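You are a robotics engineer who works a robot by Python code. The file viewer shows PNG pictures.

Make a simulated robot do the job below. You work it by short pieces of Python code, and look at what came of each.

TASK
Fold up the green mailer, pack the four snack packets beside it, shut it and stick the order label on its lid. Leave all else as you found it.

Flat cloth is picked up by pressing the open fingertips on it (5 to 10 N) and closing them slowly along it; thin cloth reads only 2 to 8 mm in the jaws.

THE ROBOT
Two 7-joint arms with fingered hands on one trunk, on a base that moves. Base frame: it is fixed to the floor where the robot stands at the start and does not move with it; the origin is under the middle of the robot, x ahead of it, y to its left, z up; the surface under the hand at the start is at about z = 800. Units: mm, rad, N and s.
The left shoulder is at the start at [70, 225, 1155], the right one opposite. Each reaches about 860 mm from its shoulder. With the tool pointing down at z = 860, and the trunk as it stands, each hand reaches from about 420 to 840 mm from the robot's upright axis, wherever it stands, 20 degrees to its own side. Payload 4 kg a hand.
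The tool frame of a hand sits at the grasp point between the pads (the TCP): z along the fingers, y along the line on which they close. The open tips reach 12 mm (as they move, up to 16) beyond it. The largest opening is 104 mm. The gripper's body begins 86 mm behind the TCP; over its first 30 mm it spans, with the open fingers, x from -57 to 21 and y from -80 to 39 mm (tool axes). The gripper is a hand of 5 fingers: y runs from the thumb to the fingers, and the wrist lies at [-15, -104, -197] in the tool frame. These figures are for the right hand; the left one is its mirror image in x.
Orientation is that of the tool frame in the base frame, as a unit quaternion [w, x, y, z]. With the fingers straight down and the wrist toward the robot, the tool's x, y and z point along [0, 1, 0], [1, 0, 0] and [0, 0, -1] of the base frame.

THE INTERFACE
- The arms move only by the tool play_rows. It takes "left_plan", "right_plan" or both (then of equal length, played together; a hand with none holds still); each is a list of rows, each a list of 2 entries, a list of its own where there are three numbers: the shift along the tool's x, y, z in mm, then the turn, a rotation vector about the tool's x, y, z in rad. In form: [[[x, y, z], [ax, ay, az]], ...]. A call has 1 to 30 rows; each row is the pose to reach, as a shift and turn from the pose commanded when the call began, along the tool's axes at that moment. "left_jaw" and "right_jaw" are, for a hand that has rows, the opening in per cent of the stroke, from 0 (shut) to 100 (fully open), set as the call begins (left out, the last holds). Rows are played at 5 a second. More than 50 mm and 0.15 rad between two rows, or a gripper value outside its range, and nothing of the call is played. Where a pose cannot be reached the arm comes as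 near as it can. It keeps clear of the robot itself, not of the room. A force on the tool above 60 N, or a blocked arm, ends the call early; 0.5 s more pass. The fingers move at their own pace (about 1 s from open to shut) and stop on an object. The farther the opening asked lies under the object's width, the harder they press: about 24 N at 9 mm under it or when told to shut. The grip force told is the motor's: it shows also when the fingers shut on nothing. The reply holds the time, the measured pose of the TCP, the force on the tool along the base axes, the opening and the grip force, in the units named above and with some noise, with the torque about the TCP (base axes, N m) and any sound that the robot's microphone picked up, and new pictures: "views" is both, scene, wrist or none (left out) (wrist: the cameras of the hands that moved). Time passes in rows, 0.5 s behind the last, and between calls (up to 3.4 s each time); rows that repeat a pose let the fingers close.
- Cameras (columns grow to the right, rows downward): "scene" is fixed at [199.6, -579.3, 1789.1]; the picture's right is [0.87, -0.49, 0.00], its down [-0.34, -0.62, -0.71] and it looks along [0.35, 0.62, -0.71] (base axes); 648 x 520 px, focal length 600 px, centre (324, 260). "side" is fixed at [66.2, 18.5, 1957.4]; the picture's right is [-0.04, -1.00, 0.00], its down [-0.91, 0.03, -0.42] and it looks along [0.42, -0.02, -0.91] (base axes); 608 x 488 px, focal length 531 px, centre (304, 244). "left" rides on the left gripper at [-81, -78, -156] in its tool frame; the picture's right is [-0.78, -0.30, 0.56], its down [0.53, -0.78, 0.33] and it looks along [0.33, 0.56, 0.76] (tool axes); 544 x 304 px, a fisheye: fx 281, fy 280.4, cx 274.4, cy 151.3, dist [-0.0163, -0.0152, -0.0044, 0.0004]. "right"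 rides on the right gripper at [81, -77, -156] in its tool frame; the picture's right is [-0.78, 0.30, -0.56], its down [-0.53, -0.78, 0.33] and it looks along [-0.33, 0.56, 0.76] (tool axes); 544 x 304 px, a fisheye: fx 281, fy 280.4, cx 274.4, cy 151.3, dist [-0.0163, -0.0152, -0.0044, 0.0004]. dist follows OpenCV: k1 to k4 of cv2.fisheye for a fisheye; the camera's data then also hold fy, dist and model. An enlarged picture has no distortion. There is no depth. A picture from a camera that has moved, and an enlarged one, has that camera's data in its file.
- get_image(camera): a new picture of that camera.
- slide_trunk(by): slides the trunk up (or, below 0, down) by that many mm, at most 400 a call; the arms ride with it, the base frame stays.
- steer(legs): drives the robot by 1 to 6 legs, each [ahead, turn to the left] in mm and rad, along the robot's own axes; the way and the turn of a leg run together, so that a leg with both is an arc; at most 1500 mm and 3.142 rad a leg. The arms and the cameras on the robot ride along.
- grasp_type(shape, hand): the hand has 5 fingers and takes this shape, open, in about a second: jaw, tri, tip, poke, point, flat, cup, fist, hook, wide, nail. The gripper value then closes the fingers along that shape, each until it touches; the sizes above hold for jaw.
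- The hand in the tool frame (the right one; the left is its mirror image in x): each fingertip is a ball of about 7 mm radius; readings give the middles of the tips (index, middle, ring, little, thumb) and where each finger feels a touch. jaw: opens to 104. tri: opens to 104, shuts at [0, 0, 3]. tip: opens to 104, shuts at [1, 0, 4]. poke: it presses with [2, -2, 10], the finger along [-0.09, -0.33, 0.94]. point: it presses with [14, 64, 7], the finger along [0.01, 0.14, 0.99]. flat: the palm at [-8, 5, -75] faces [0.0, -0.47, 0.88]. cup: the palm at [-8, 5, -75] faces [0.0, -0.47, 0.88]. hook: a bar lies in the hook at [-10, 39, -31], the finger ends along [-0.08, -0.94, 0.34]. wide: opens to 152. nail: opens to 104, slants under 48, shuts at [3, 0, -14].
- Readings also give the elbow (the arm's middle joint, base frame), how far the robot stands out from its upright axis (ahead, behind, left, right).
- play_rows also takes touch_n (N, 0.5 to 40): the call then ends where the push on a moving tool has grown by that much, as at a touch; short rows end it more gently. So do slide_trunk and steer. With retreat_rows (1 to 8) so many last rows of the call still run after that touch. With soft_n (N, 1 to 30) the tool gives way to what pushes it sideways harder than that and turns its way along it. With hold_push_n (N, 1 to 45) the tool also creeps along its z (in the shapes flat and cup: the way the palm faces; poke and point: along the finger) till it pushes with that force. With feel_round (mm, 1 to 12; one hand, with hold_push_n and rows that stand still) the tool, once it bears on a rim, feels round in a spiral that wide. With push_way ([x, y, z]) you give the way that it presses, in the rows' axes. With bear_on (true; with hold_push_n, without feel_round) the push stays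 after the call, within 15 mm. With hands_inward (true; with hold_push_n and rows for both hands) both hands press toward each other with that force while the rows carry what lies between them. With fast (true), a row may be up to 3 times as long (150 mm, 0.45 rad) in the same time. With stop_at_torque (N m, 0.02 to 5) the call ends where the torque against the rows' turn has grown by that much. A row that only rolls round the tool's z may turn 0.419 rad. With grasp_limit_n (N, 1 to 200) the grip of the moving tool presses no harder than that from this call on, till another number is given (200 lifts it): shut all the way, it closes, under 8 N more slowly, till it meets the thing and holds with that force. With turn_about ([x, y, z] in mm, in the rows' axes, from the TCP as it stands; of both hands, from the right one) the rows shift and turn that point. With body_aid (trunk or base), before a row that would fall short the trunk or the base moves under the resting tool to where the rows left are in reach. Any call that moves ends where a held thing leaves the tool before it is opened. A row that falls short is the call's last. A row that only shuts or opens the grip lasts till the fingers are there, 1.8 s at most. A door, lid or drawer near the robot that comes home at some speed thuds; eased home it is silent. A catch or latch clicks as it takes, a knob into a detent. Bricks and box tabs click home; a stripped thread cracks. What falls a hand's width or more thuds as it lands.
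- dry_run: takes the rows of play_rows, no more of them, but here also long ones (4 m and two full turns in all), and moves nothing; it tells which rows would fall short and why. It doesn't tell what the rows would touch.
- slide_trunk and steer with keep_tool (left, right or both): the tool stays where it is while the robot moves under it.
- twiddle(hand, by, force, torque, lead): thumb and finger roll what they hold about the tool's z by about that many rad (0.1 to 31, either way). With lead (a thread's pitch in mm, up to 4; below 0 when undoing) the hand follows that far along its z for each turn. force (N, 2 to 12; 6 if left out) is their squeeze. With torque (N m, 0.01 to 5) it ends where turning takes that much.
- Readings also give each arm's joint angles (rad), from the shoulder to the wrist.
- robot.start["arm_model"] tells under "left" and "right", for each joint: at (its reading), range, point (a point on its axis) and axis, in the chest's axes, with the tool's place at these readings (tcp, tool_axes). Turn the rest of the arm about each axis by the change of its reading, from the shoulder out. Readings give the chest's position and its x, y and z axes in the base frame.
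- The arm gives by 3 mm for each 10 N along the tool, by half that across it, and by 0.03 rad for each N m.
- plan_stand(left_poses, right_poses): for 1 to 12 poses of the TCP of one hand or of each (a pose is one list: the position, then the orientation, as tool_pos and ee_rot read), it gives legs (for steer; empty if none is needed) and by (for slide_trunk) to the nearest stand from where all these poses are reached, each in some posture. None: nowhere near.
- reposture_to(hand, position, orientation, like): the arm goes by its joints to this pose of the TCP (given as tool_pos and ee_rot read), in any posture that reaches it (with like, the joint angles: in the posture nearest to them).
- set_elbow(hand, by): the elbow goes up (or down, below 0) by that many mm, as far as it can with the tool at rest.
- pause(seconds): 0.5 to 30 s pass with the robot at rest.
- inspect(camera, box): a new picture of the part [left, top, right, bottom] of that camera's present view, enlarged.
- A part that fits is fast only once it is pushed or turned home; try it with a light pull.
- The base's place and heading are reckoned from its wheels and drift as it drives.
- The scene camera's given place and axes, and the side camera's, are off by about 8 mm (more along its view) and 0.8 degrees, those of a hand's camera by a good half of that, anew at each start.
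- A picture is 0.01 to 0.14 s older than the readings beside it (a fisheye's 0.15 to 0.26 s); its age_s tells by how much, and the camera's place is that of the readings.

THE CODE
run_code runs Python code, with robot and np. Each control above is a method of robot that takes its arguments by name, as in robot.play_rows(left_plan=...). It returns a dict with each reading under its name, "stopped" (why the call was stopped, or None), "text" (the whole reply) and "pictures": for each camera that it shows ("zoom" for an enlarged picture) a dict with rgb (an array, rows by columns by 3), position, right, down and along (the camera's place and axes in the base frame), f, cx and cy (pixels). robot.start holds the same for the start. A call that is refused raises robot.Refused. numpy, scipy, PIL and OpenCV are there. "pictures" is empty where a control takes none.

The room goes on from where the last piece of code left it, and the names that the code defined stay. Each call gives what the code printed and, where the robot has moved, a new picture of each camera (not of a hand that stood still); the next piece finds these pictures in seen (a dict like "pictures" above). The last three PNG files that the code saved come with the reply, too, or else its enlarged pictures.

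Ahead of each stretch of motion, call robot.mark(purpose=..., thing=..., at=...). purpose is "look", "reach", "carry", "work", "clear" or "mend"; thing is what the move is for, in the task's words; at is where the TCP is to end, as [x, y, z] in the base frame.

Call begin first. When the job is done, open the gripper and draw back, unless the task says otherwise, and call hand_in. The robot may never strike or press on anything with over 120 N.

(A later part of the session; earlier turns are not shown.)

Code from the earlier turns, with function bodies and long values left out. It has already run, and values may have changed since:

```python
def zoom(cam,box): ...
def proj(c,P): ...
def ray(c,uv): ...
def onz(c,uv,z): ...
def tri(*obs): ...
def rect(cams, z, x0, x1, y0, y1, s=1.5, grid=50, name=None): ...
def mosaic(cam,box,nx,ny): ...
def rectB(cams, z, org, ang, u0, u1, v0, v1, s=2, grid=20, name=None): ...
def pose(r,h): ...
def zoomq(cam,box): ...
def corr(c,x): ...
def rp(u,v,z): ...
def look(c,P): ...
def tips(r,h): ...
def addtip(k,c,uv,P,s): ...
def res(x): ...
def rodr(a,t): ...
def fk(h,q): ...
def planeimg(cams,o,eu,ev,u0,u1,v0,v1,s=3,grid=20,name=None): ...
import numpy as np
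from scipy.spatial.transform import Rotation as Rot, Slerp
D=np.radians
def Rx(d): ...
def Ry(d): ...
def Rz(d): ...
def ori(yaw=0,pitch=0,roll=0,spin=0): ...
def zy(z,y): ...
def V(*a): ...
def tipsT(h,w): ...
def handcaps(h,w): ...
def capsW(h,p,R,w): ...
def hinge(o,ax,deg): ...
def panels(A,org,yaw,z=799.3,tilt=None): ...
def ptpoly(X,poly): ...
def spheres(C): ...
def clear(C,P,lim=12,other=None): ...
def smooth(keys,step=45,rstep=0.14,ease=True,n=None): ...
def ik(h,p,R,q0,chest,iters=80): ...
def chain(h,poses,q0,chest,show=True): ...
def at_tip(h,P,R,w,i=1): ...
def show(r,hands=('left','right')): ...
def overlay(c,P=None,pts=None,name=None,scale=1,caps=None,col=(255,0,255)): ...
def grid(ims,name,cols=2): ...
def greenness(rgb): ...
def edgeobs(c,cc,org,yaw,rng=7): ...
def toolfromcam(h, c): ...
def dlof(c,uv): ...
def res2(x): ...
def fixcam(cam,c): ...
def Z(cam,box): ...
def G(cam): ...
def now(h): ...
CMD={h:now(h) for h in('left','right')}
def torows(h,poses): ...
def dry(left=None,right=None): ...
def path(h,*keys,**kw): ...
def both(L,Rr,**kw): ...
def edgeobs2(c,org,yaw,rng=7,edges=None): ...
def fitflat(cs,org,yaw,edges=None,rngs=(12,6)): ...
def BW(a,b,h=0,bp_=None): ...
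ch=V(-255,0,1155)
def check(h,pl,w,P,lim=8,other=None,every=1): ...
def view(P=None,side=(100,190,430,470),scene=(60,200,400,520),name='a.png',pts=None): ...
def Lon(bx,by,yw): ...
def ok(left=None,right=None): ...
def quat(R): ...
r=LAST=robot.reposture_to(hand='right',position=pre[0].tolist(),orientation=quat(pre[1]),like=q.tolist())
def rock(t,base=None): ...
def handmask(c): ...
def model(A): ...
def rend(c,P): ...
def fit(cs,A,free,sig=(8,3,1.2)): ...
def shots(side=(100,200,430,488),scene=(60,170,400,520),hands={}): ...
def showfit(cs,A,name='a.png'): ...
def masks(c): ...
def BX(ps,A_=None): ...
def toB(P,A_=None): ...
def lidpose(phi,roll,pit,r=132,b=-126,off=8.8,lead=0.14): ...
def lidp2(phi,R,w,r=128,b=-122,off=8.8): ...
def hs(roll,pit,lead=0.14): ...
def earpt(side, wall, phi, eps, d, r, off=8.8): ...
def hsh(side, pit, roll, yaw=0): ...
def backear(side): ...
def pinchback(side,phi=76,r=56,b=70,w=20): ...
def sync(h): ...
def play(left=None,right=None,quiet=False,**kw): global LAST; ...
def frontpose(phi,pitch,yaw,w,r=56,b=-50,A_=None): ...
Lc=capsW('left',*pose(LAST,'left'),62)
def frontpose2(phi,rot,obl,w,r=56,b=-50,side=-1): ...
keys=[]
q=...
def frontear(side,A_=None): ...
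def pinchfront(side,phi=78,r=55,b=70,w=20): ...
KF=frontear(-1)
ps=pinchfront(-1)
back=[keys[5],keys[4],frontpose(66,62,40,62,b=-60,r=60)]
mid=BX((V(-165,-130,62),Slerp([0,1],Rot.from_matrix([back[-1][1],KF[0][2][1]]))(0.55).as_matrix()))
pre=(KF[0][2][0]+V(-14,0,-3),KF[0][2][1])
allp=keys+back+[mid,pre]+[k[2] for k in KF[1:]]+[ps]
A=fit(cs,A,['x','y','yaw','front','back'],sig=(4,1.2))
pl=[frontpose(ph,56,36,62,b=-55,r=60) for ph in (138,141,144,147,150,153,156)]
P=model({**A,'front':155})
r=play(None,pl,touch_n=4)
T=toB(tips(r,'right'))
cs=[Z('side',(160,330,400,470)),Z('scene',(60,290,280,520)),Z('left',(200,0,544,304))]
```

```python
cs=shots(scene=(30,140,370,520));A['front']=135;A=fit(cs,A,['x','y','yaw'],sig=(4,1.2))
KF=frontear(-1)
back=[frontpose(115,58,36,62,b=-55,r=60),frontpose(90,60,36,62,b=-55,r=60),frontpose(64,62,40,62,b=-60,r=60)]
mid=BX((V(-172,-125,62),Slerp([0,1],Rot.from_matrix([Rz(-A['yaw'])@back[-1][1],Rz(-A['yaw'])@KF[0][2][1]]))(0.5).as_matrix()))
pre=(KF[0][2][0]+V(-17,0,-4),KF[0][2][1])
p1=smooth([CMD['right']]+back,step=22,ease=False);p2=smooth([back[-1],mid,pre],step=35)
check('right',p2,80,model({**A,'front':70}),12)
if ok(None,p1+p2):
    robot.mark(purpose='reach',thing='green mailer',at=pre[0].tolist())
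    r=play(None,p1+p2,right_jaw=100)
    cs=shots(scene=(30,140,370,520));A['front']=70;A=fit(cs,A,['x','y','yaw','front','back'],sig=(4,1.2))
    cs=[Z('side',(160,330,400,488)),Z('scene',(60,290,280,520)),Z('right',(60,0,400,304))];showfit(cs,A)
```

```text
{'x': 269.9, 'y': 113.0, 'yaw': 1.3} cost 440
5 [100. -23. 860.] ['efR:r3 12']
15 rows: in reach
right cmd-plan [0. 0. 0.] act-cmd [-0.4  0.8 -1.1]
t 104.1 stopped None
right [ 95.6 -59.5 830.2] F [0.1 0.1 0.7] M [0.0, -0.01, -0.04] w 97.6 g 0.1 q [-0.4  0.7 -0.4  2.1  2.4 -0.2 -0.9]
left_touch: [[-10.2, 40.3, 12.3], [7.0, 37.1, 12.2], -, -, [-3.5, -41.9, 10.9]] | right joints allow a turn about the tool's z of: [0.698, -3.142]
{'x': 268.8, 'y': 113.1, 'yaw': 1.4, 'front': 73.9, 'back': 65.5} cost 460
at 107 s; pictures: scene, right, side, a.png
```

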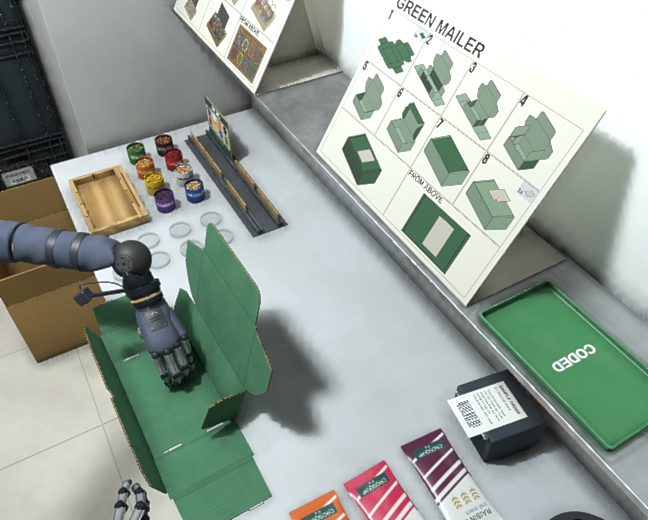

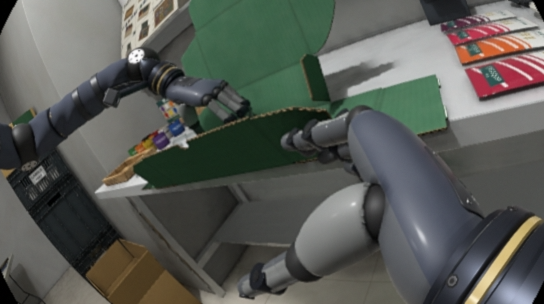

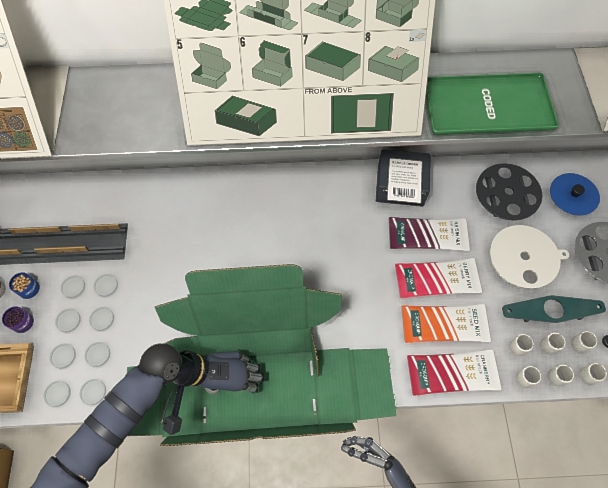

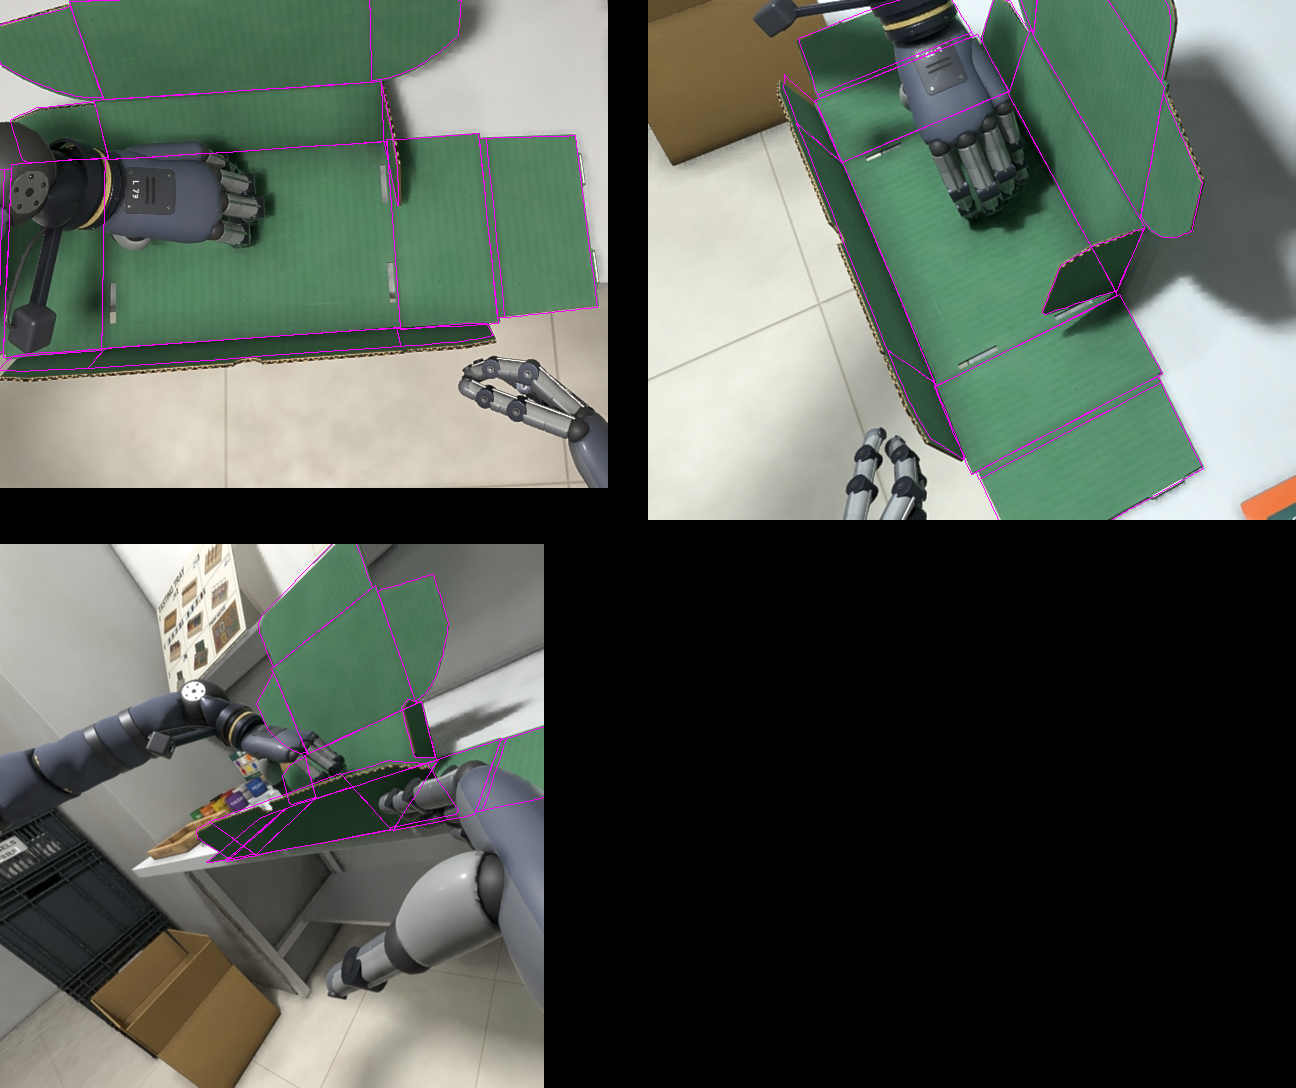

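```python
A['front']=71;KF=frontear(-1)
pl=smooth([CMD['right']]+[k[2] for k in KF],step=14)
ps=pinchfront(-1)
if ok(None,pl+[ps]):
    robot.mark(purpose='work',thing='green mailer',at=ps[0].tolist())
    r=play(None,pl)
    cs=[Z('side',(260,350,420,488)),Z('scene',(100,380,260,520)),Z('right',(100,40,400,304))];showfit(cs,{**A,'front':64,'efR':118})
```

```text
12 rows: in reach
right cmd-plan [0. 0. 0.] act-cmd [-0.8  1.8  0.3]
t 111.3 stopped None
right [162.7   8.3 858.7] F [-1.  -0.4 -0.8] M [0.04, -0.02, -0.06] w 98.1 g 0.1 q [ 0.2  0.7 -0.9  2.   2.4 -0.  -0.7]
left_touch: [-, [7.9, 37.7, 12.0], -, -, [-3.7, -44.1, 11.5]] | right_touch: [-, [-12.7, 74.1, -11.2], -, -, -] | right joints allow a turn about the tool's z of: [1.222, -3.142]
at 112 s; pictures: scene, right, side, a.png
```

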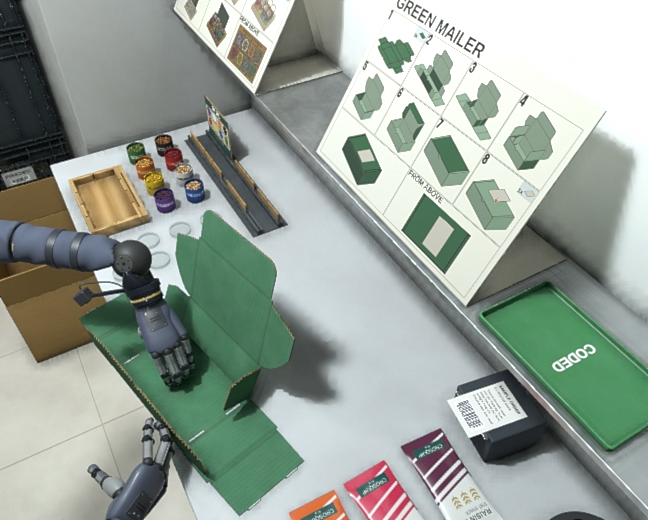

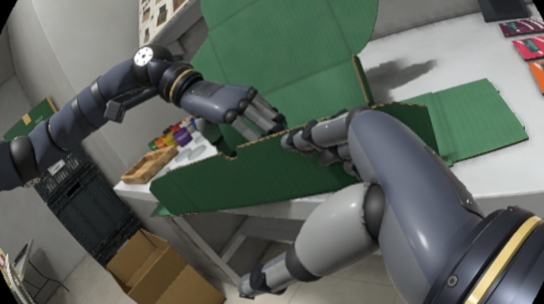

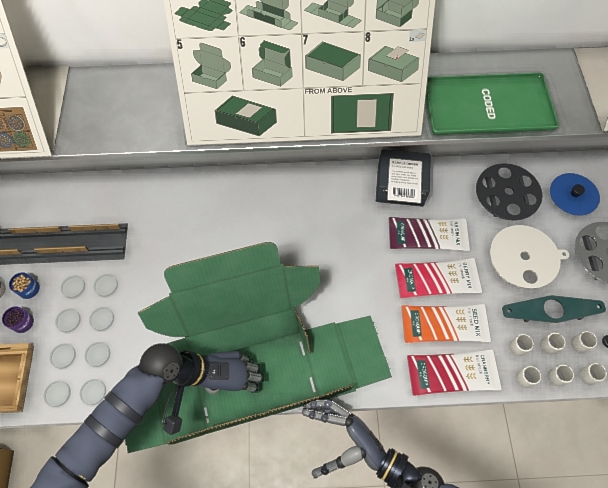

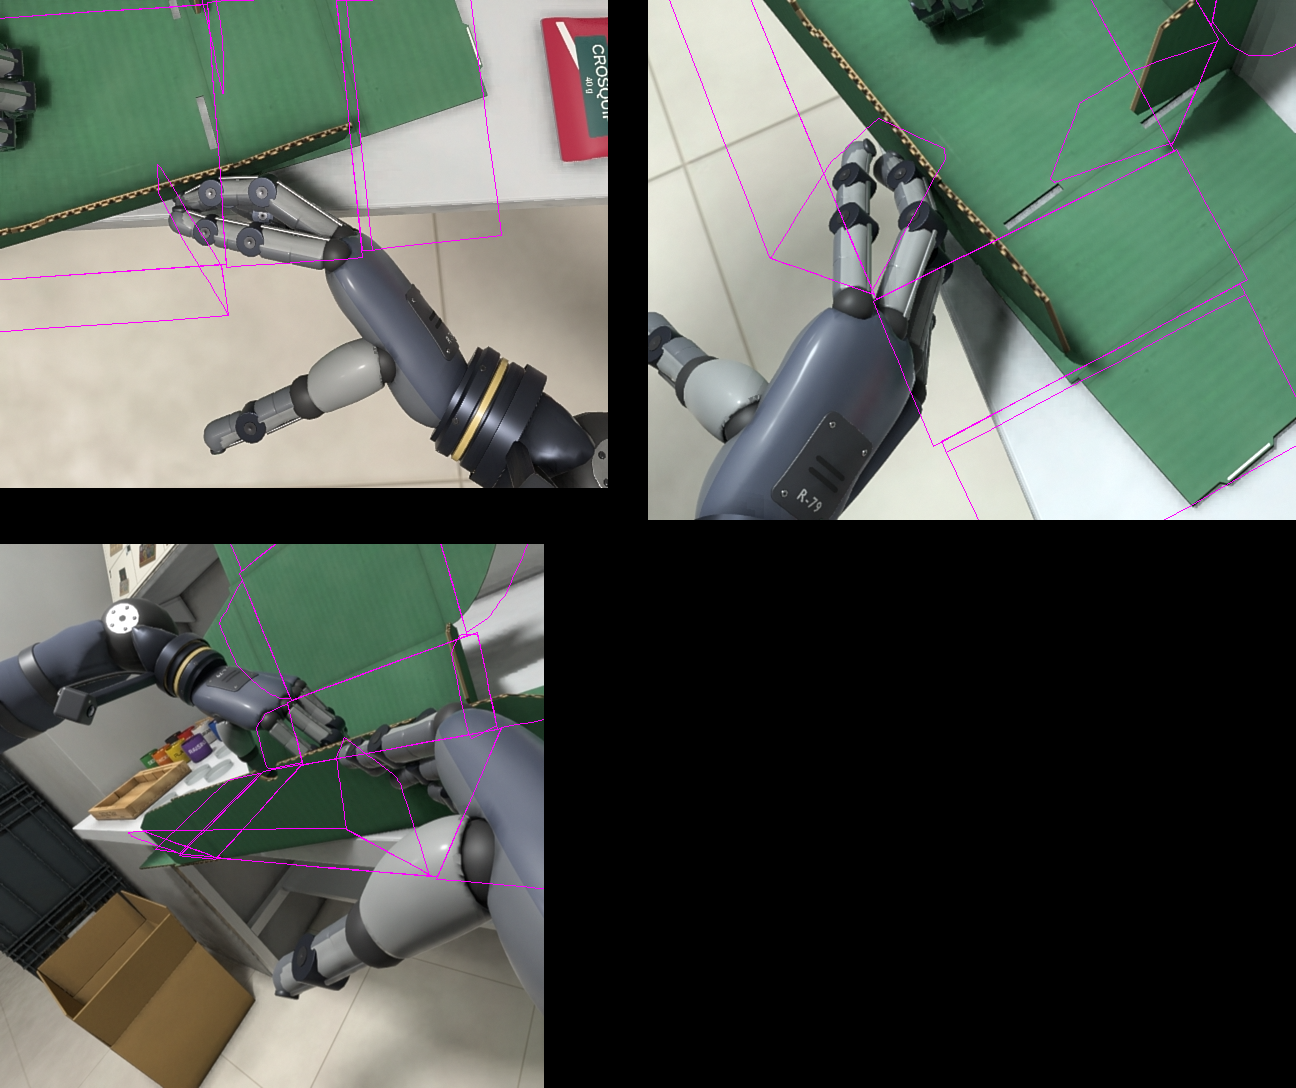

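```python
cs=shots(scene=(30,140,370,520));A.update(x=282,y=114,yaw=13,front=92)
A=fit(cs,A,['x','y','yaw','front','back']);showfit(cs,A);print(LAST['left_contact_force'],toB(tips(LAST,'left')))
Lc=capsW('left',*pose(LAST,'left'),62)
def frontear(side,r=21,d=61):
    h='left' if side>0 else 'right';K=[]
    for eps,phi,yw_,pit in ((0,71,70,62),(12,78,72,62),(45,77,78,62),(80,73,85,62),(110,69,92,62),(138,66,98,63),(160,64,102,64)):
        K.append((eps,phi,BX(at_tip(h,earpt(side,-1,phi,eps,d,r,9.3),ori(-side*yw_,pit),104,4))))
    return K
KF=frontear(-1);q=V(*LAST['right_joint angles'])
for eps,phi,ps in KF:
    print(eps,toB(ps[0]),clear(capsW('right',*ps,104),model({**A,'front':phi,'efR':eps}),12,Lc));q=chain('right',[('',ps)],q,ch)
```

```text
{'x': 291.1, 'y': 121.3, 'yaw': 13.0, 'front': 88.1, 'back': 63.1} cost 512
[0.4, 0.6, 4.5] [[-18.1   8.1  10.8]
 [ -1.1   5.4  10.6]
 [ 14.4   0.4  13.9]
 [ 29.   -4.7  27.5]
 [  4.6  83.6  11.4]]
0 [ -83.3 -154.6   69.9] ['efR:t2 -0', 'table:t3 11']
           err    0 0.00 margin j2 0.63 q [ 0.3  0.2 -0.1  1.4  2.  -1.3 -1.5] elb [ -77. -296.  851.] wr [ 232. -272.  872.]
12 [ -69.3 -154.9   74.3] ['efR:t3 1']
           err    0 0.00 margin j2 0.62 q [ 0.4  0.2 -0.1  1.4  2.  -1.4 -1.5] elb [ -55. -294.  859.] wr [ 254. -269.  876.]
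45 [ -40.2 -142.3   81.7] ['efR:t3 1']
           err    0 0.00 margin j6 0.55 q [ 0.5  0.2 -0.2  1.2  2.  -1.5 -1.5] elb [  -6. -281.  883.] wr [ 303. -249.  884.]
80 [ -24.5 -111.9   90.2] ['efR:t3 1']
           err    0 0.00 margin j6 0.47 q [ 0.7  0.1 -0.3  1.   2.  -1.5 -1.6] elb [  32. -261.  908.] wr [ 338. -212.  892.]
110 [-28.4 -80.   94.3] ['efR:t3 1']
           err    0 0.00 margin j6 0.41 q [ 0.7  0.1 -0.4  0.8  2.  -1.6 -1.6] elb [  52. -242.  925.] wr [ 354. -175.  896.]
138 [-44.9 -54.1  92.1] ['efR:t3 1']
           err    0 0.00 margin j6 0.36 q [ 0.8  0.  -0.5  0.8  2.1 -1.7 -1.6] elb [  57. -228.  930.] wr [ 353. -145.  890.]
160 [-64.1 -40.3  85.8] ['efR:t3 1', 'HAND r3-palm 34']
           err    0 0.00 margin j6 0.32 q [ 0.8  0.  -0.5  0.8  2.1 -1.7 -1.6] elb [  53. -223.  926.] wr [ 346. -128.  880.]
at 114 s; pictures: a.png
```

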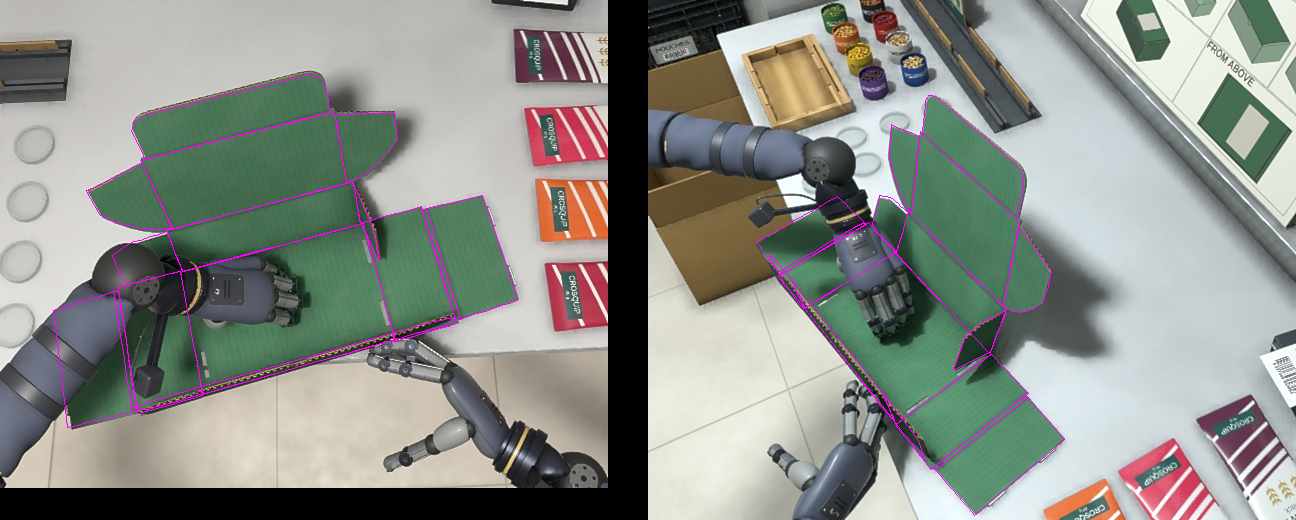

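```python
def show(r,hands=('left','right')):
    print('t',r['clock'],'stopped',r['stopped'])
    for h in ('left','right'):
        print(h,V(*r[h+'_tool_pos']),'F',V(*r[h+'_contact_force']),'M',r[h+'_moment'],'w',r[h+'_width'],'g',r[h+'_gripper_force'],'q',V(*r[h+'_joint angles']))
    ex=[l for l in r['text'].split('\n') if not l.startswith(('clock','left_tool','left_ee','left_cont','left_mom','left_wid','left_grip','left_shape','left_fingertips','left_joint','left_elbow','right_tool','right_ee','right_cont','right_mom','right_wid','right_grip','right_shape','right_fingertips','right_joint','right_elbow','trunk travel','robot x','stands out','chest ','left joints allow','right joints allow','stopped in'))]
    if ex: print(' | '.join(ex))
def frontear(side,r=21,d=61):
    h='left' if side>0 else 'right';K=[]
    for eps,phi,yw_,pit in ((0,70,68,55),(12,77,70,55),(45,76,76,55),(80,72,84,56),(110,68,90,58),(138,65,96,60),(160,63,100,62)):
        K.append((eps,phi,BX(at_tip(h,earpt(side,-1,phi,eps,d,r,9.3),ori(-side*yw_,pit),104,4))))
    return K
KF=frontear(-1);Rb=Rz(A['yaw']);print(CMD['left'][0])
pre=(KF[0][2][0]+Rb@V(-16,0,0),KF[0][2][1])
p,R=CMD['right']
k1=(p+Rb@V(-34,-12,6),R);k2=(pre[0]+Rb@V(-52,0,8),Slerp([0,1],Rot.from_matrix([R,pre[1]]))(0.7).as_matrix())
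Rp=[CMD['right']]+path('right',k1,k2,pre,step=30)
check('right',Rp[3:],104,model({**A,'front':72}),10)
Lp=smooth([CMD['left'],(CMD['left'][0]*V(1,1,0)+V(0,0,804),CMD['left'][1])],n=3)
if ok(Lp,Rp):
    robot.mark(purpose='mend',thing='green mailer',at=pre[0].tolist())
    r=play(Lp,Rp)
    cs=shots(scene=(30,140,370,520));A.update(front=72);A=fit(cs,A,['x','y','yaw','front','back','efR']);showfit(cs,A)
```

```text
[276.7 162.9 813. ]
2 [139. -33. 870.] ['efR:l3 10']
3 [146. -42. 872.] ['efR:l3 7']
15 rows: in reach
left cmd-plan [0. 0. 0.] act-cmd [ 1.5 -0.8 10.5]
right cmd-plan [0. 0. 0.] act-cmd [ 1.1  1.4 -1.9]
t 120.0 stopped None
left [278.2 162.1 814.5] F [-0.1  3.9 19.3] M [0.09, 0.02, -0.1] w 62.3 g 0.0 q [ 1.1  0.8 -1.2  1.5  1.8 -1.1 -1.1]
right [231.8 -44.3 865.8] F [-1.2  0.2 -0.1] M [0.0, 0.0, 0.01] w 98.2 g 0.0 q [ 0.3  0.5 -0.5  1.6  2.2 -1.  -1.5]
left_touch: [[-9.5, 40.5, 11.5], [6.7, 38.9, 11.8], -, -, [-3.9, -44.0, 11.7]]
{'x': 289.8, 'y': 120.3, 'yaw': 13.0, 'front': 74.2, 'back': 62.8, 'efR': 2.3} cost 438
at 120 s; pictures: scene, right, side, a.png
```

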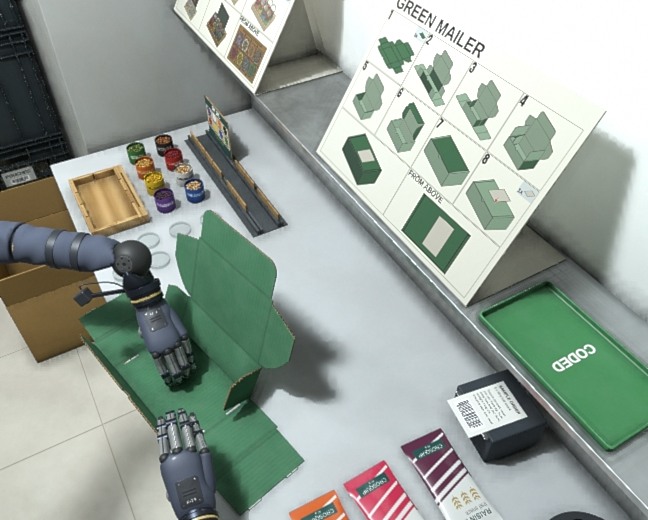

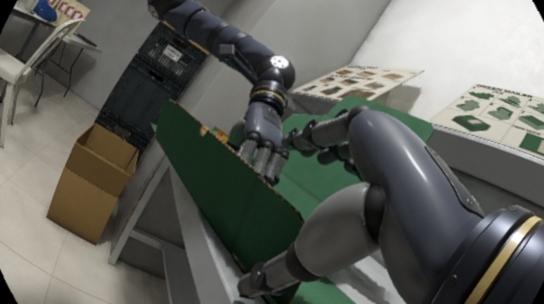

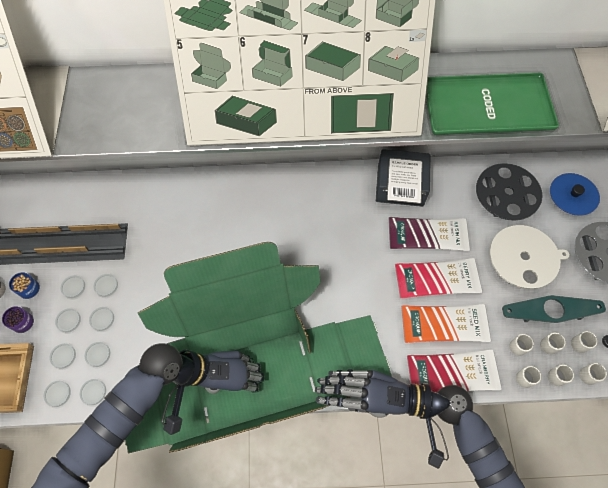

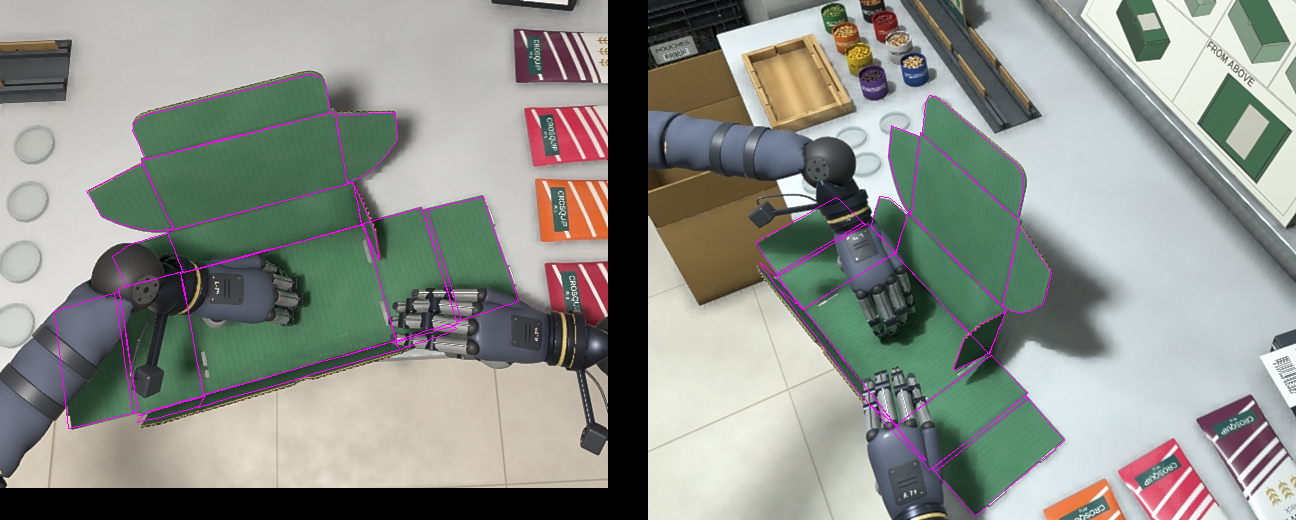

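```python
A.update(front=71,efR=0);KF=frontear(-1)
pl=smooth([CMD['right']]+[k[2] for k in KF],step=15)
if ok(None,pl):
    robot.mark(purpose='work',thing='green mailer',at=pl[-1][0].tolist())
    r=play(None,pl+[pl[-1]]*2)
    cs=[Z('side',(240,320,400,460)),Z('scene',(100,340,260,500)),Z('right',(100,40,400,304)),Z('left',(250,0,544,200))];showfit(cs,{**A,'front':63,'efR':160})
```

```text
14 rows: in reach
right cmd-plan [0. 0. 0.] act-cmd [ 0.2  2.1 -2.4]
t 126.8 stopped None
left [278.7 159.6 815.2] F [-0.7 -0.7 19.8] M [0.22, 0.06, -0.02] w 64.4 g 0.0 q [ 1.1  0.8 -1.2  1.5  1.8 -1.1 -1. ]
right [236.1  70.6 884.5] F [ 0.  -0.5  0.2] M [-0.03, -0.03, 0.01] w 92.7 g 0.0 q [ 0.8  0.1 -0.7  0.9  2.2 -1.6 -1.7]
left_mean force: [-0.32, 0.11, 19.55] | left_touch: [[-9.7, 42.2, 12.2], [7.1, 37.9, 12.5], -, -, [-3.9, -44.8, 12.6]] | right_mean force: [0.54, -0.33, 0.15] | right_touch: [-, -, -, -, [5.1, -62.2, 8.6]]
at 127 s; pictures: scene, right, side, a.png
```

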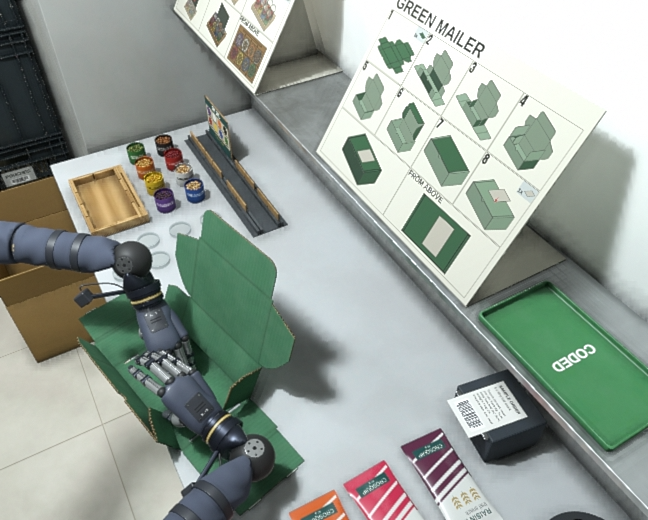

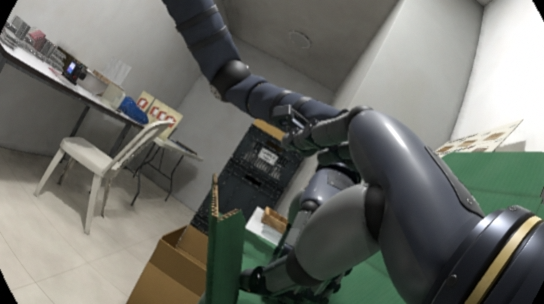

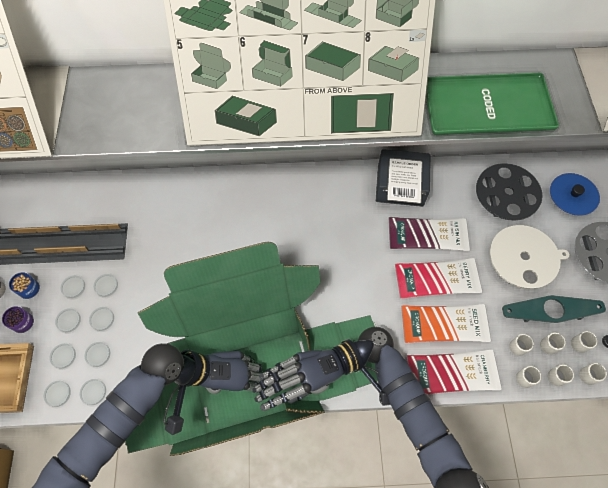

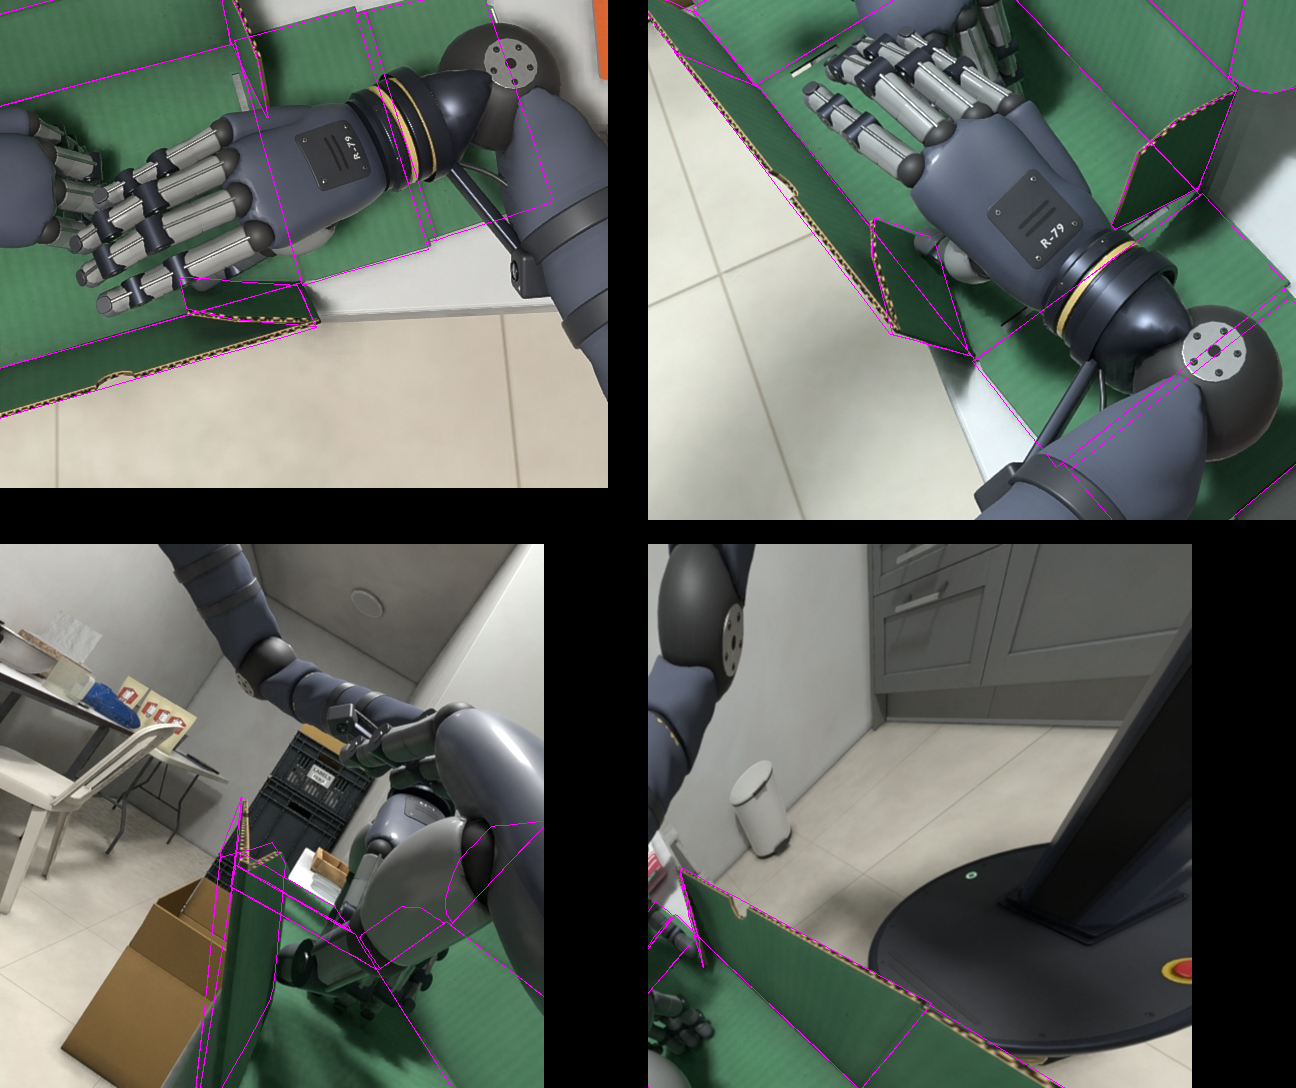

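```python
A.update(front=70,efR=85,back=62.5)
def backear(side):
    h='left' if side>0 else 'right';K=[]
    for eps,phi,d,r,pit,roll in ((0,62,57,40,18,20),(15,74,57,40,18,20),(45,76,57,41,18,17),(75,72,56,43,18,12),(100,66,55,45,17,7),(122,62,53,48,16,2)):
        K.append((eps,phi,BX(at_tip(h,earpt(side,1,phi,eps,d,r),hsh(side,pit,roll),104,4))))
    return K
KB=backear(1);q=V(*LAST['left_joint angles'])
Rhold=BX((V(8,-48,2.5),ori(90,0.3)));Rc=capsW('right',Rhold[0]+V(0,0,10),Rhold[1],62)
for eps,phi,ps in KB:
    print(eps,toB(ps[0]),clear(capsW('left',*ps,104),model({**A,'back':phi,'ebL':eps}),12,Rc));q=chain('left',[('',ps)],q,ch)
ps=pinchback(1);print(clear(capsW('left',*ps,20),model({**A,'back':78,'ebL':160}),12,Rc));chain('left',[('',ps)],q,ch)
print('R hold',clear(Rc,model(A),20));chain('right',[('',Rhold)],V(*LAST['right_joint angles']),ch)
# right: let the ear off the thumb, stand the hand up
rk=[BX(at_tip('right',earpt(-1,-1,66,135,63,22,9.3),ori(96,58),100,4)),BX(at_tip('right',earpt(-1,-1,69,108,74,26,9.3),ori(92,50),90,4)),BX(at_tip('right',V(-2,-95,40),ori(90,30),75,4)),BX((V(6,-52,40),ori(90,6)))]
p,R=CMD['left'];Rb=Rz(A['yaw']);k0=KB[0][2];sl2=Slerp([0,1],Rot.from_matrix([R,k0[1]]))
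lk=[(p+V(0,4,34),R),(BX((V(15,150,80),np.eye(3)))[0],sl2(.25).as_matrix()),(BX((V(80,238,85),np.eye(3)))[0],sl2(.65).as_matrix()),(k0[0]+Rb@V(6,52,14),sl2(.95).as_matrix()),(k0[0]+Rb@V(12,6,2),k0[1])]
Lp=path('left',*lk,step=36);Rp=path('right',*rk,n=len(Lp)-5)+[(Rhold[0]+V(0,0,d),Rhold[1]) for d in (26,16,9,4,0)]
n=len(Lp);wl=[min(104,62+6*i) for i in range(n)];wr=[max(62,100-6*i) for i in range(n)]
check('left',Lp,wl,model(A),9,[capsW('right',*x,w) for x,w in zip(Rp,wr)]);print('R');check('right',Rp[3:],wr[3:],model(A),6)
ok(Lp,Rp)
```

```text
0 [158.5 170.7  51. ] ['ebL:t3 0']
           err    0 0.00 margin j6 0.76 q [ 0.6  0.4  0.4  0.8  1.6 -1.2 -0.5] elb [  2. 348. 912.] wr [269. 499. 866.]
15 [137. 171.  60.] ['ebL:t3 0']
           err    0 0.00 margin j2 0.76 q [ 0.5  0.4  0.4  1.   1.6 -1.2 -0.4] elb [-25. 347. 893.] wr [248. 495. 875.]
45 [109.8 161.1  65.1] ['ebL:t3 0']
           err    0 0.00 margin j2 0.76 q [ 0.4  0.4  0.3  1.2  1.6 -1.2 -0.3] elb [-60. 347. 874.] wr [222. 477. 885.]
75 [ 98.2 139.1  69.2] ['ebL:t3 0']
           err    0 0.00 margin j2 0.77 q [ 0.3  0.4  0.3  1.4  1.6 -1.1 -0.1] elb [-79. 348. 867.] wr [213. 449. 897.]
100 [102.5 116.9  71.2] ['ebL:t3 0']
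           err    0 0.00 margin j2 0.77 q [ 0.3  0.4  0.2  1.4  1.5 -1.   0.1] elb [-79. 348. 867.] wr [220. 426. 904.]
122 [114.2  98.7  68.2] ['ebL:t3 0', 'dustL:palm 3']
           err    0 0.00 margin j2 0.78 q [ 0.3  0.4  0.1  1.4  1.5 -0.9  0.2] elb [-69. 348. 871.] wr [234. 409. 906.]
['back:i3 3', 'ebL:t3 -3', 'dustL:palm 9', 'table:l3 4']
           err    0 0.00 margin j2 0.78 q [ 0.2  0.4  0.   1.5  1.5 -0.8  0.3] elb [-102.  348.  859.] wr [206. 377. 888.]
R hold ['base:m3 1', 'table:m3 3']
           err    0 0.00 margin j2 0.47 q [ 1.1  0.1 -1.2  0.9  1.6 -1.2 -1.1] elb [ 115. -230. 1016.] wr [ 347.  -24. 1001.]
0 [277. 164. 825.] ['HAND palm-r3 27']
1 [277. 168. 840.] ['HAND m1-r3 27']
2 [276. 179. 852.] ['HAND m1-r3 38']
R
0 [286.  46. 893.] ['efR:t2 -2']
1 [292.  47. 892.] ['efR:t2 3']
13 [308.  75. 813.] ['base:m3 -0', 'table:m3 2']
14 [308.  75. 808.] ['base:m3 -5', 'table:m3 -3']
15 [308.  75. 804.] ['base:t3 -8', 'table:m3 -7']
19 rows: in reach
at 129 s; pictures: scene, side
```

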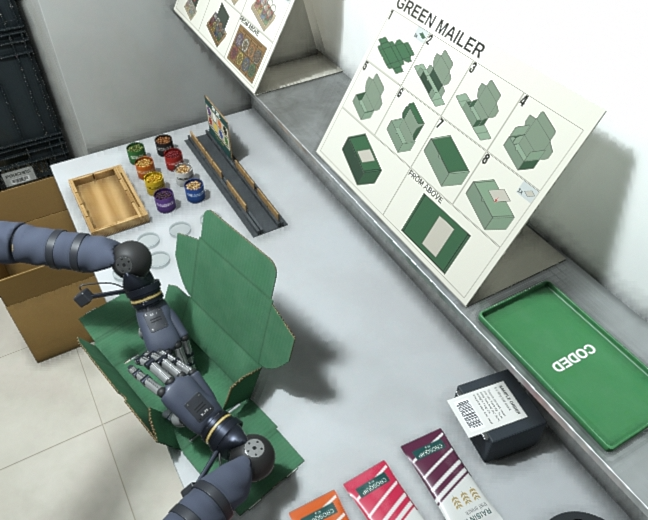

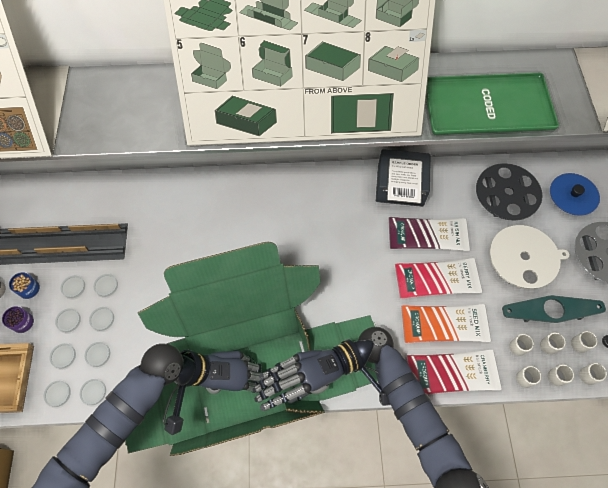

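```python
Lp=[CMD['left']]*4+path('left',*lk,step=36)
r1=smooth([CMD['right'],rk[0],rk[1]],n=5,ease=False);r2=smooth([rk[1],rk[2],rk[3]],n=len(Lp)-10,ease=False)
Rp=r1+r2+[(Rhold[0]+V(0,0,d),Rhold[1]) for d in (26,16,9,4,0)]
n=len(Lp);wl=[min(104,62+6*i) for i in range(n)];wr=[max(62,100-6*i) for i in range(n)]
check('left',Lp,wl,{},-9,[capsW('right',*x,w) for x,w in zip(Rp,wr)])
if ok(Lp,Rp):
    robot.mark(purpose='reach',thing='green mailer',at=Lp[-1][0].tolist())
    r=play(Lp[:4],Rp[:4],right_jaw=60,quiet=True)
    r=play(Lp[4:],Rp[4:],left_jaw=100)
    cs=shots(scene=(30,140,370,520));A=fit(cs,A,['x','y','yaw','front','back']);showfit(cs,A)
```

```text
4 [277. 164. 825.] ['HAND m1-m3 39']
5 [277. 168. 840.] ['HAND m1-m3 26']
6 [276. 179. 852.] ['HAND m1-m3 22']
7 [274. 200. 863.] ['HAND m2-m3 38']
23 rows: in reach
left cmd-plan [0. 0. 0.] act-cmd [ 2.8  0.8 -1.1]
right cmd-plan [0. 0. 0.] act-cmd [1.1 1.3 9.9]
t 137.7 stopped None
left [418.8 331.7 853.6] F [-0.6 -0.3  0. ] M [-0.02, 0.02, 0.03] w 97.2 g 0.0 q [ 0.7  0.6 -0.4  0.6  2.5 -1.  -0.7]
right [309.5  76.6 814.1] F [-0.8 -3.  16.7] M [-0.15, 0.0, 0.0] w 62.3 g 0.0 q [ 1.1  0.1 -1.2  0.9  1.6 -1.2 -1.1]
right_touch: [[9.7, 41.6, 12.4], [-8.1, 36.5, 11.6], -, -, [3.8, -45.0, 10.9]]
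{'x': 290.7, 'y': 117.9, 'yaw': 13.5, 'front': 67.6, 'back': 63.0} cost 450
at 138 s; pictures: scene, right, left, side, a.png
```

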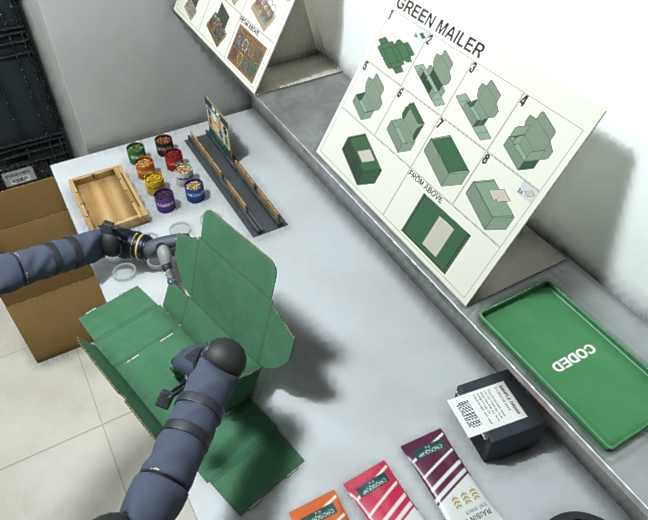

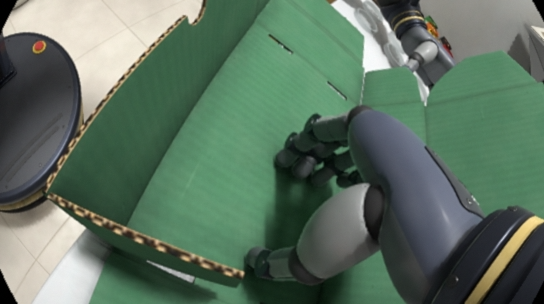

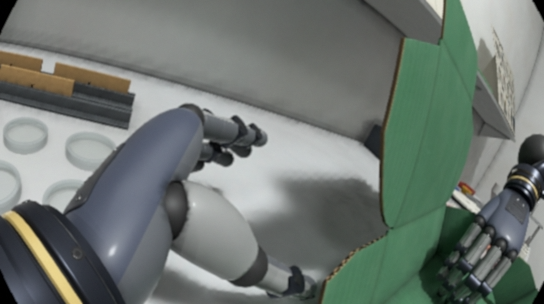

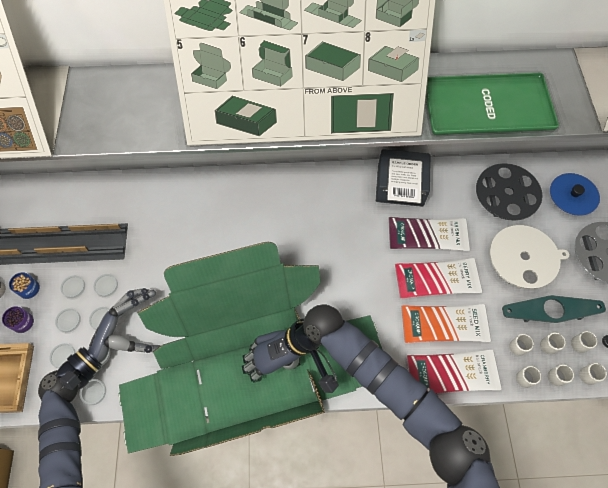

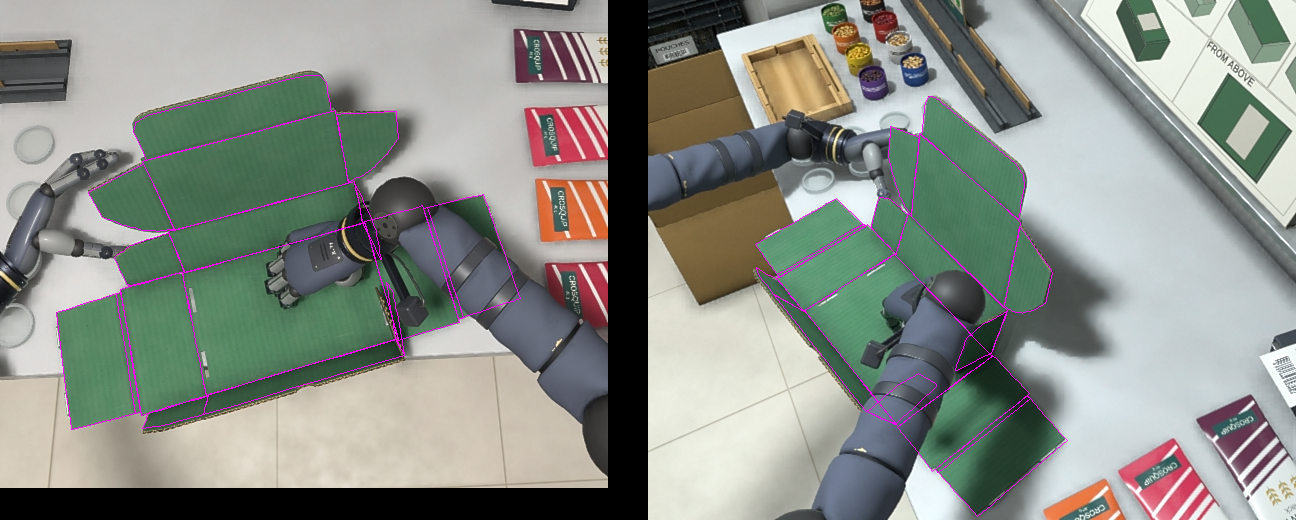

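```python
KB=backear(1);ps=pinchback(1,phi=74)
pl=smooth([CMD['left']]+[k[2] for k in KB[1:]],step=14)
Rp=[(CMD['right'][0]+V(0,0,-1.5),CMD['right'][1])]
robot.mark(purpose='work',thing='green mailer',at=ps[0].tolist())
r=play(pl,Rp)
cs=[Z('side',(110,270,270,410)),Z('scene',(110,230,270,380)),Z('left',(140,40,440,304)),Z('right',(200,0,500,200))];showfit(cs,{**A,'back':58,'ebL':120})
```

```text
left cmd-plan [0. 0. 0.] act-cmd [-0.3  0.7  2. ]
right cmd-plan [0. 0. 0.] act-cmd [ 0.9  3.9 11.8]
t 140.5 stopped None
left [378.3 241.3 871.9] F [ 0.7  1.3 -0.1] M [0.0, 0.05, -0.07] w 103.1 g 0.1 q [ 0.5  0.8 -0.6  1.4  2.4 -0.4 -0.1]
right [309.3  79.2 814.5] F [ 0.1 -1.  20.3] M [-0.2, 0.1, -0.03] w 61.1 g 0.5 q [ 1.1  0.1 -1.2  0.9  1.6 -1.2 -1.1]
left_touch: [-, -, -, -, [-1.1, -55.4, 7.7]] | right_touch: [[10.0, 40.4, 12.4], [-7.4, 35.4, 12.2], -, -, [4.1, -43.2, 12.0]]
at 141 s; pictures: scene, left, side, a.png
```

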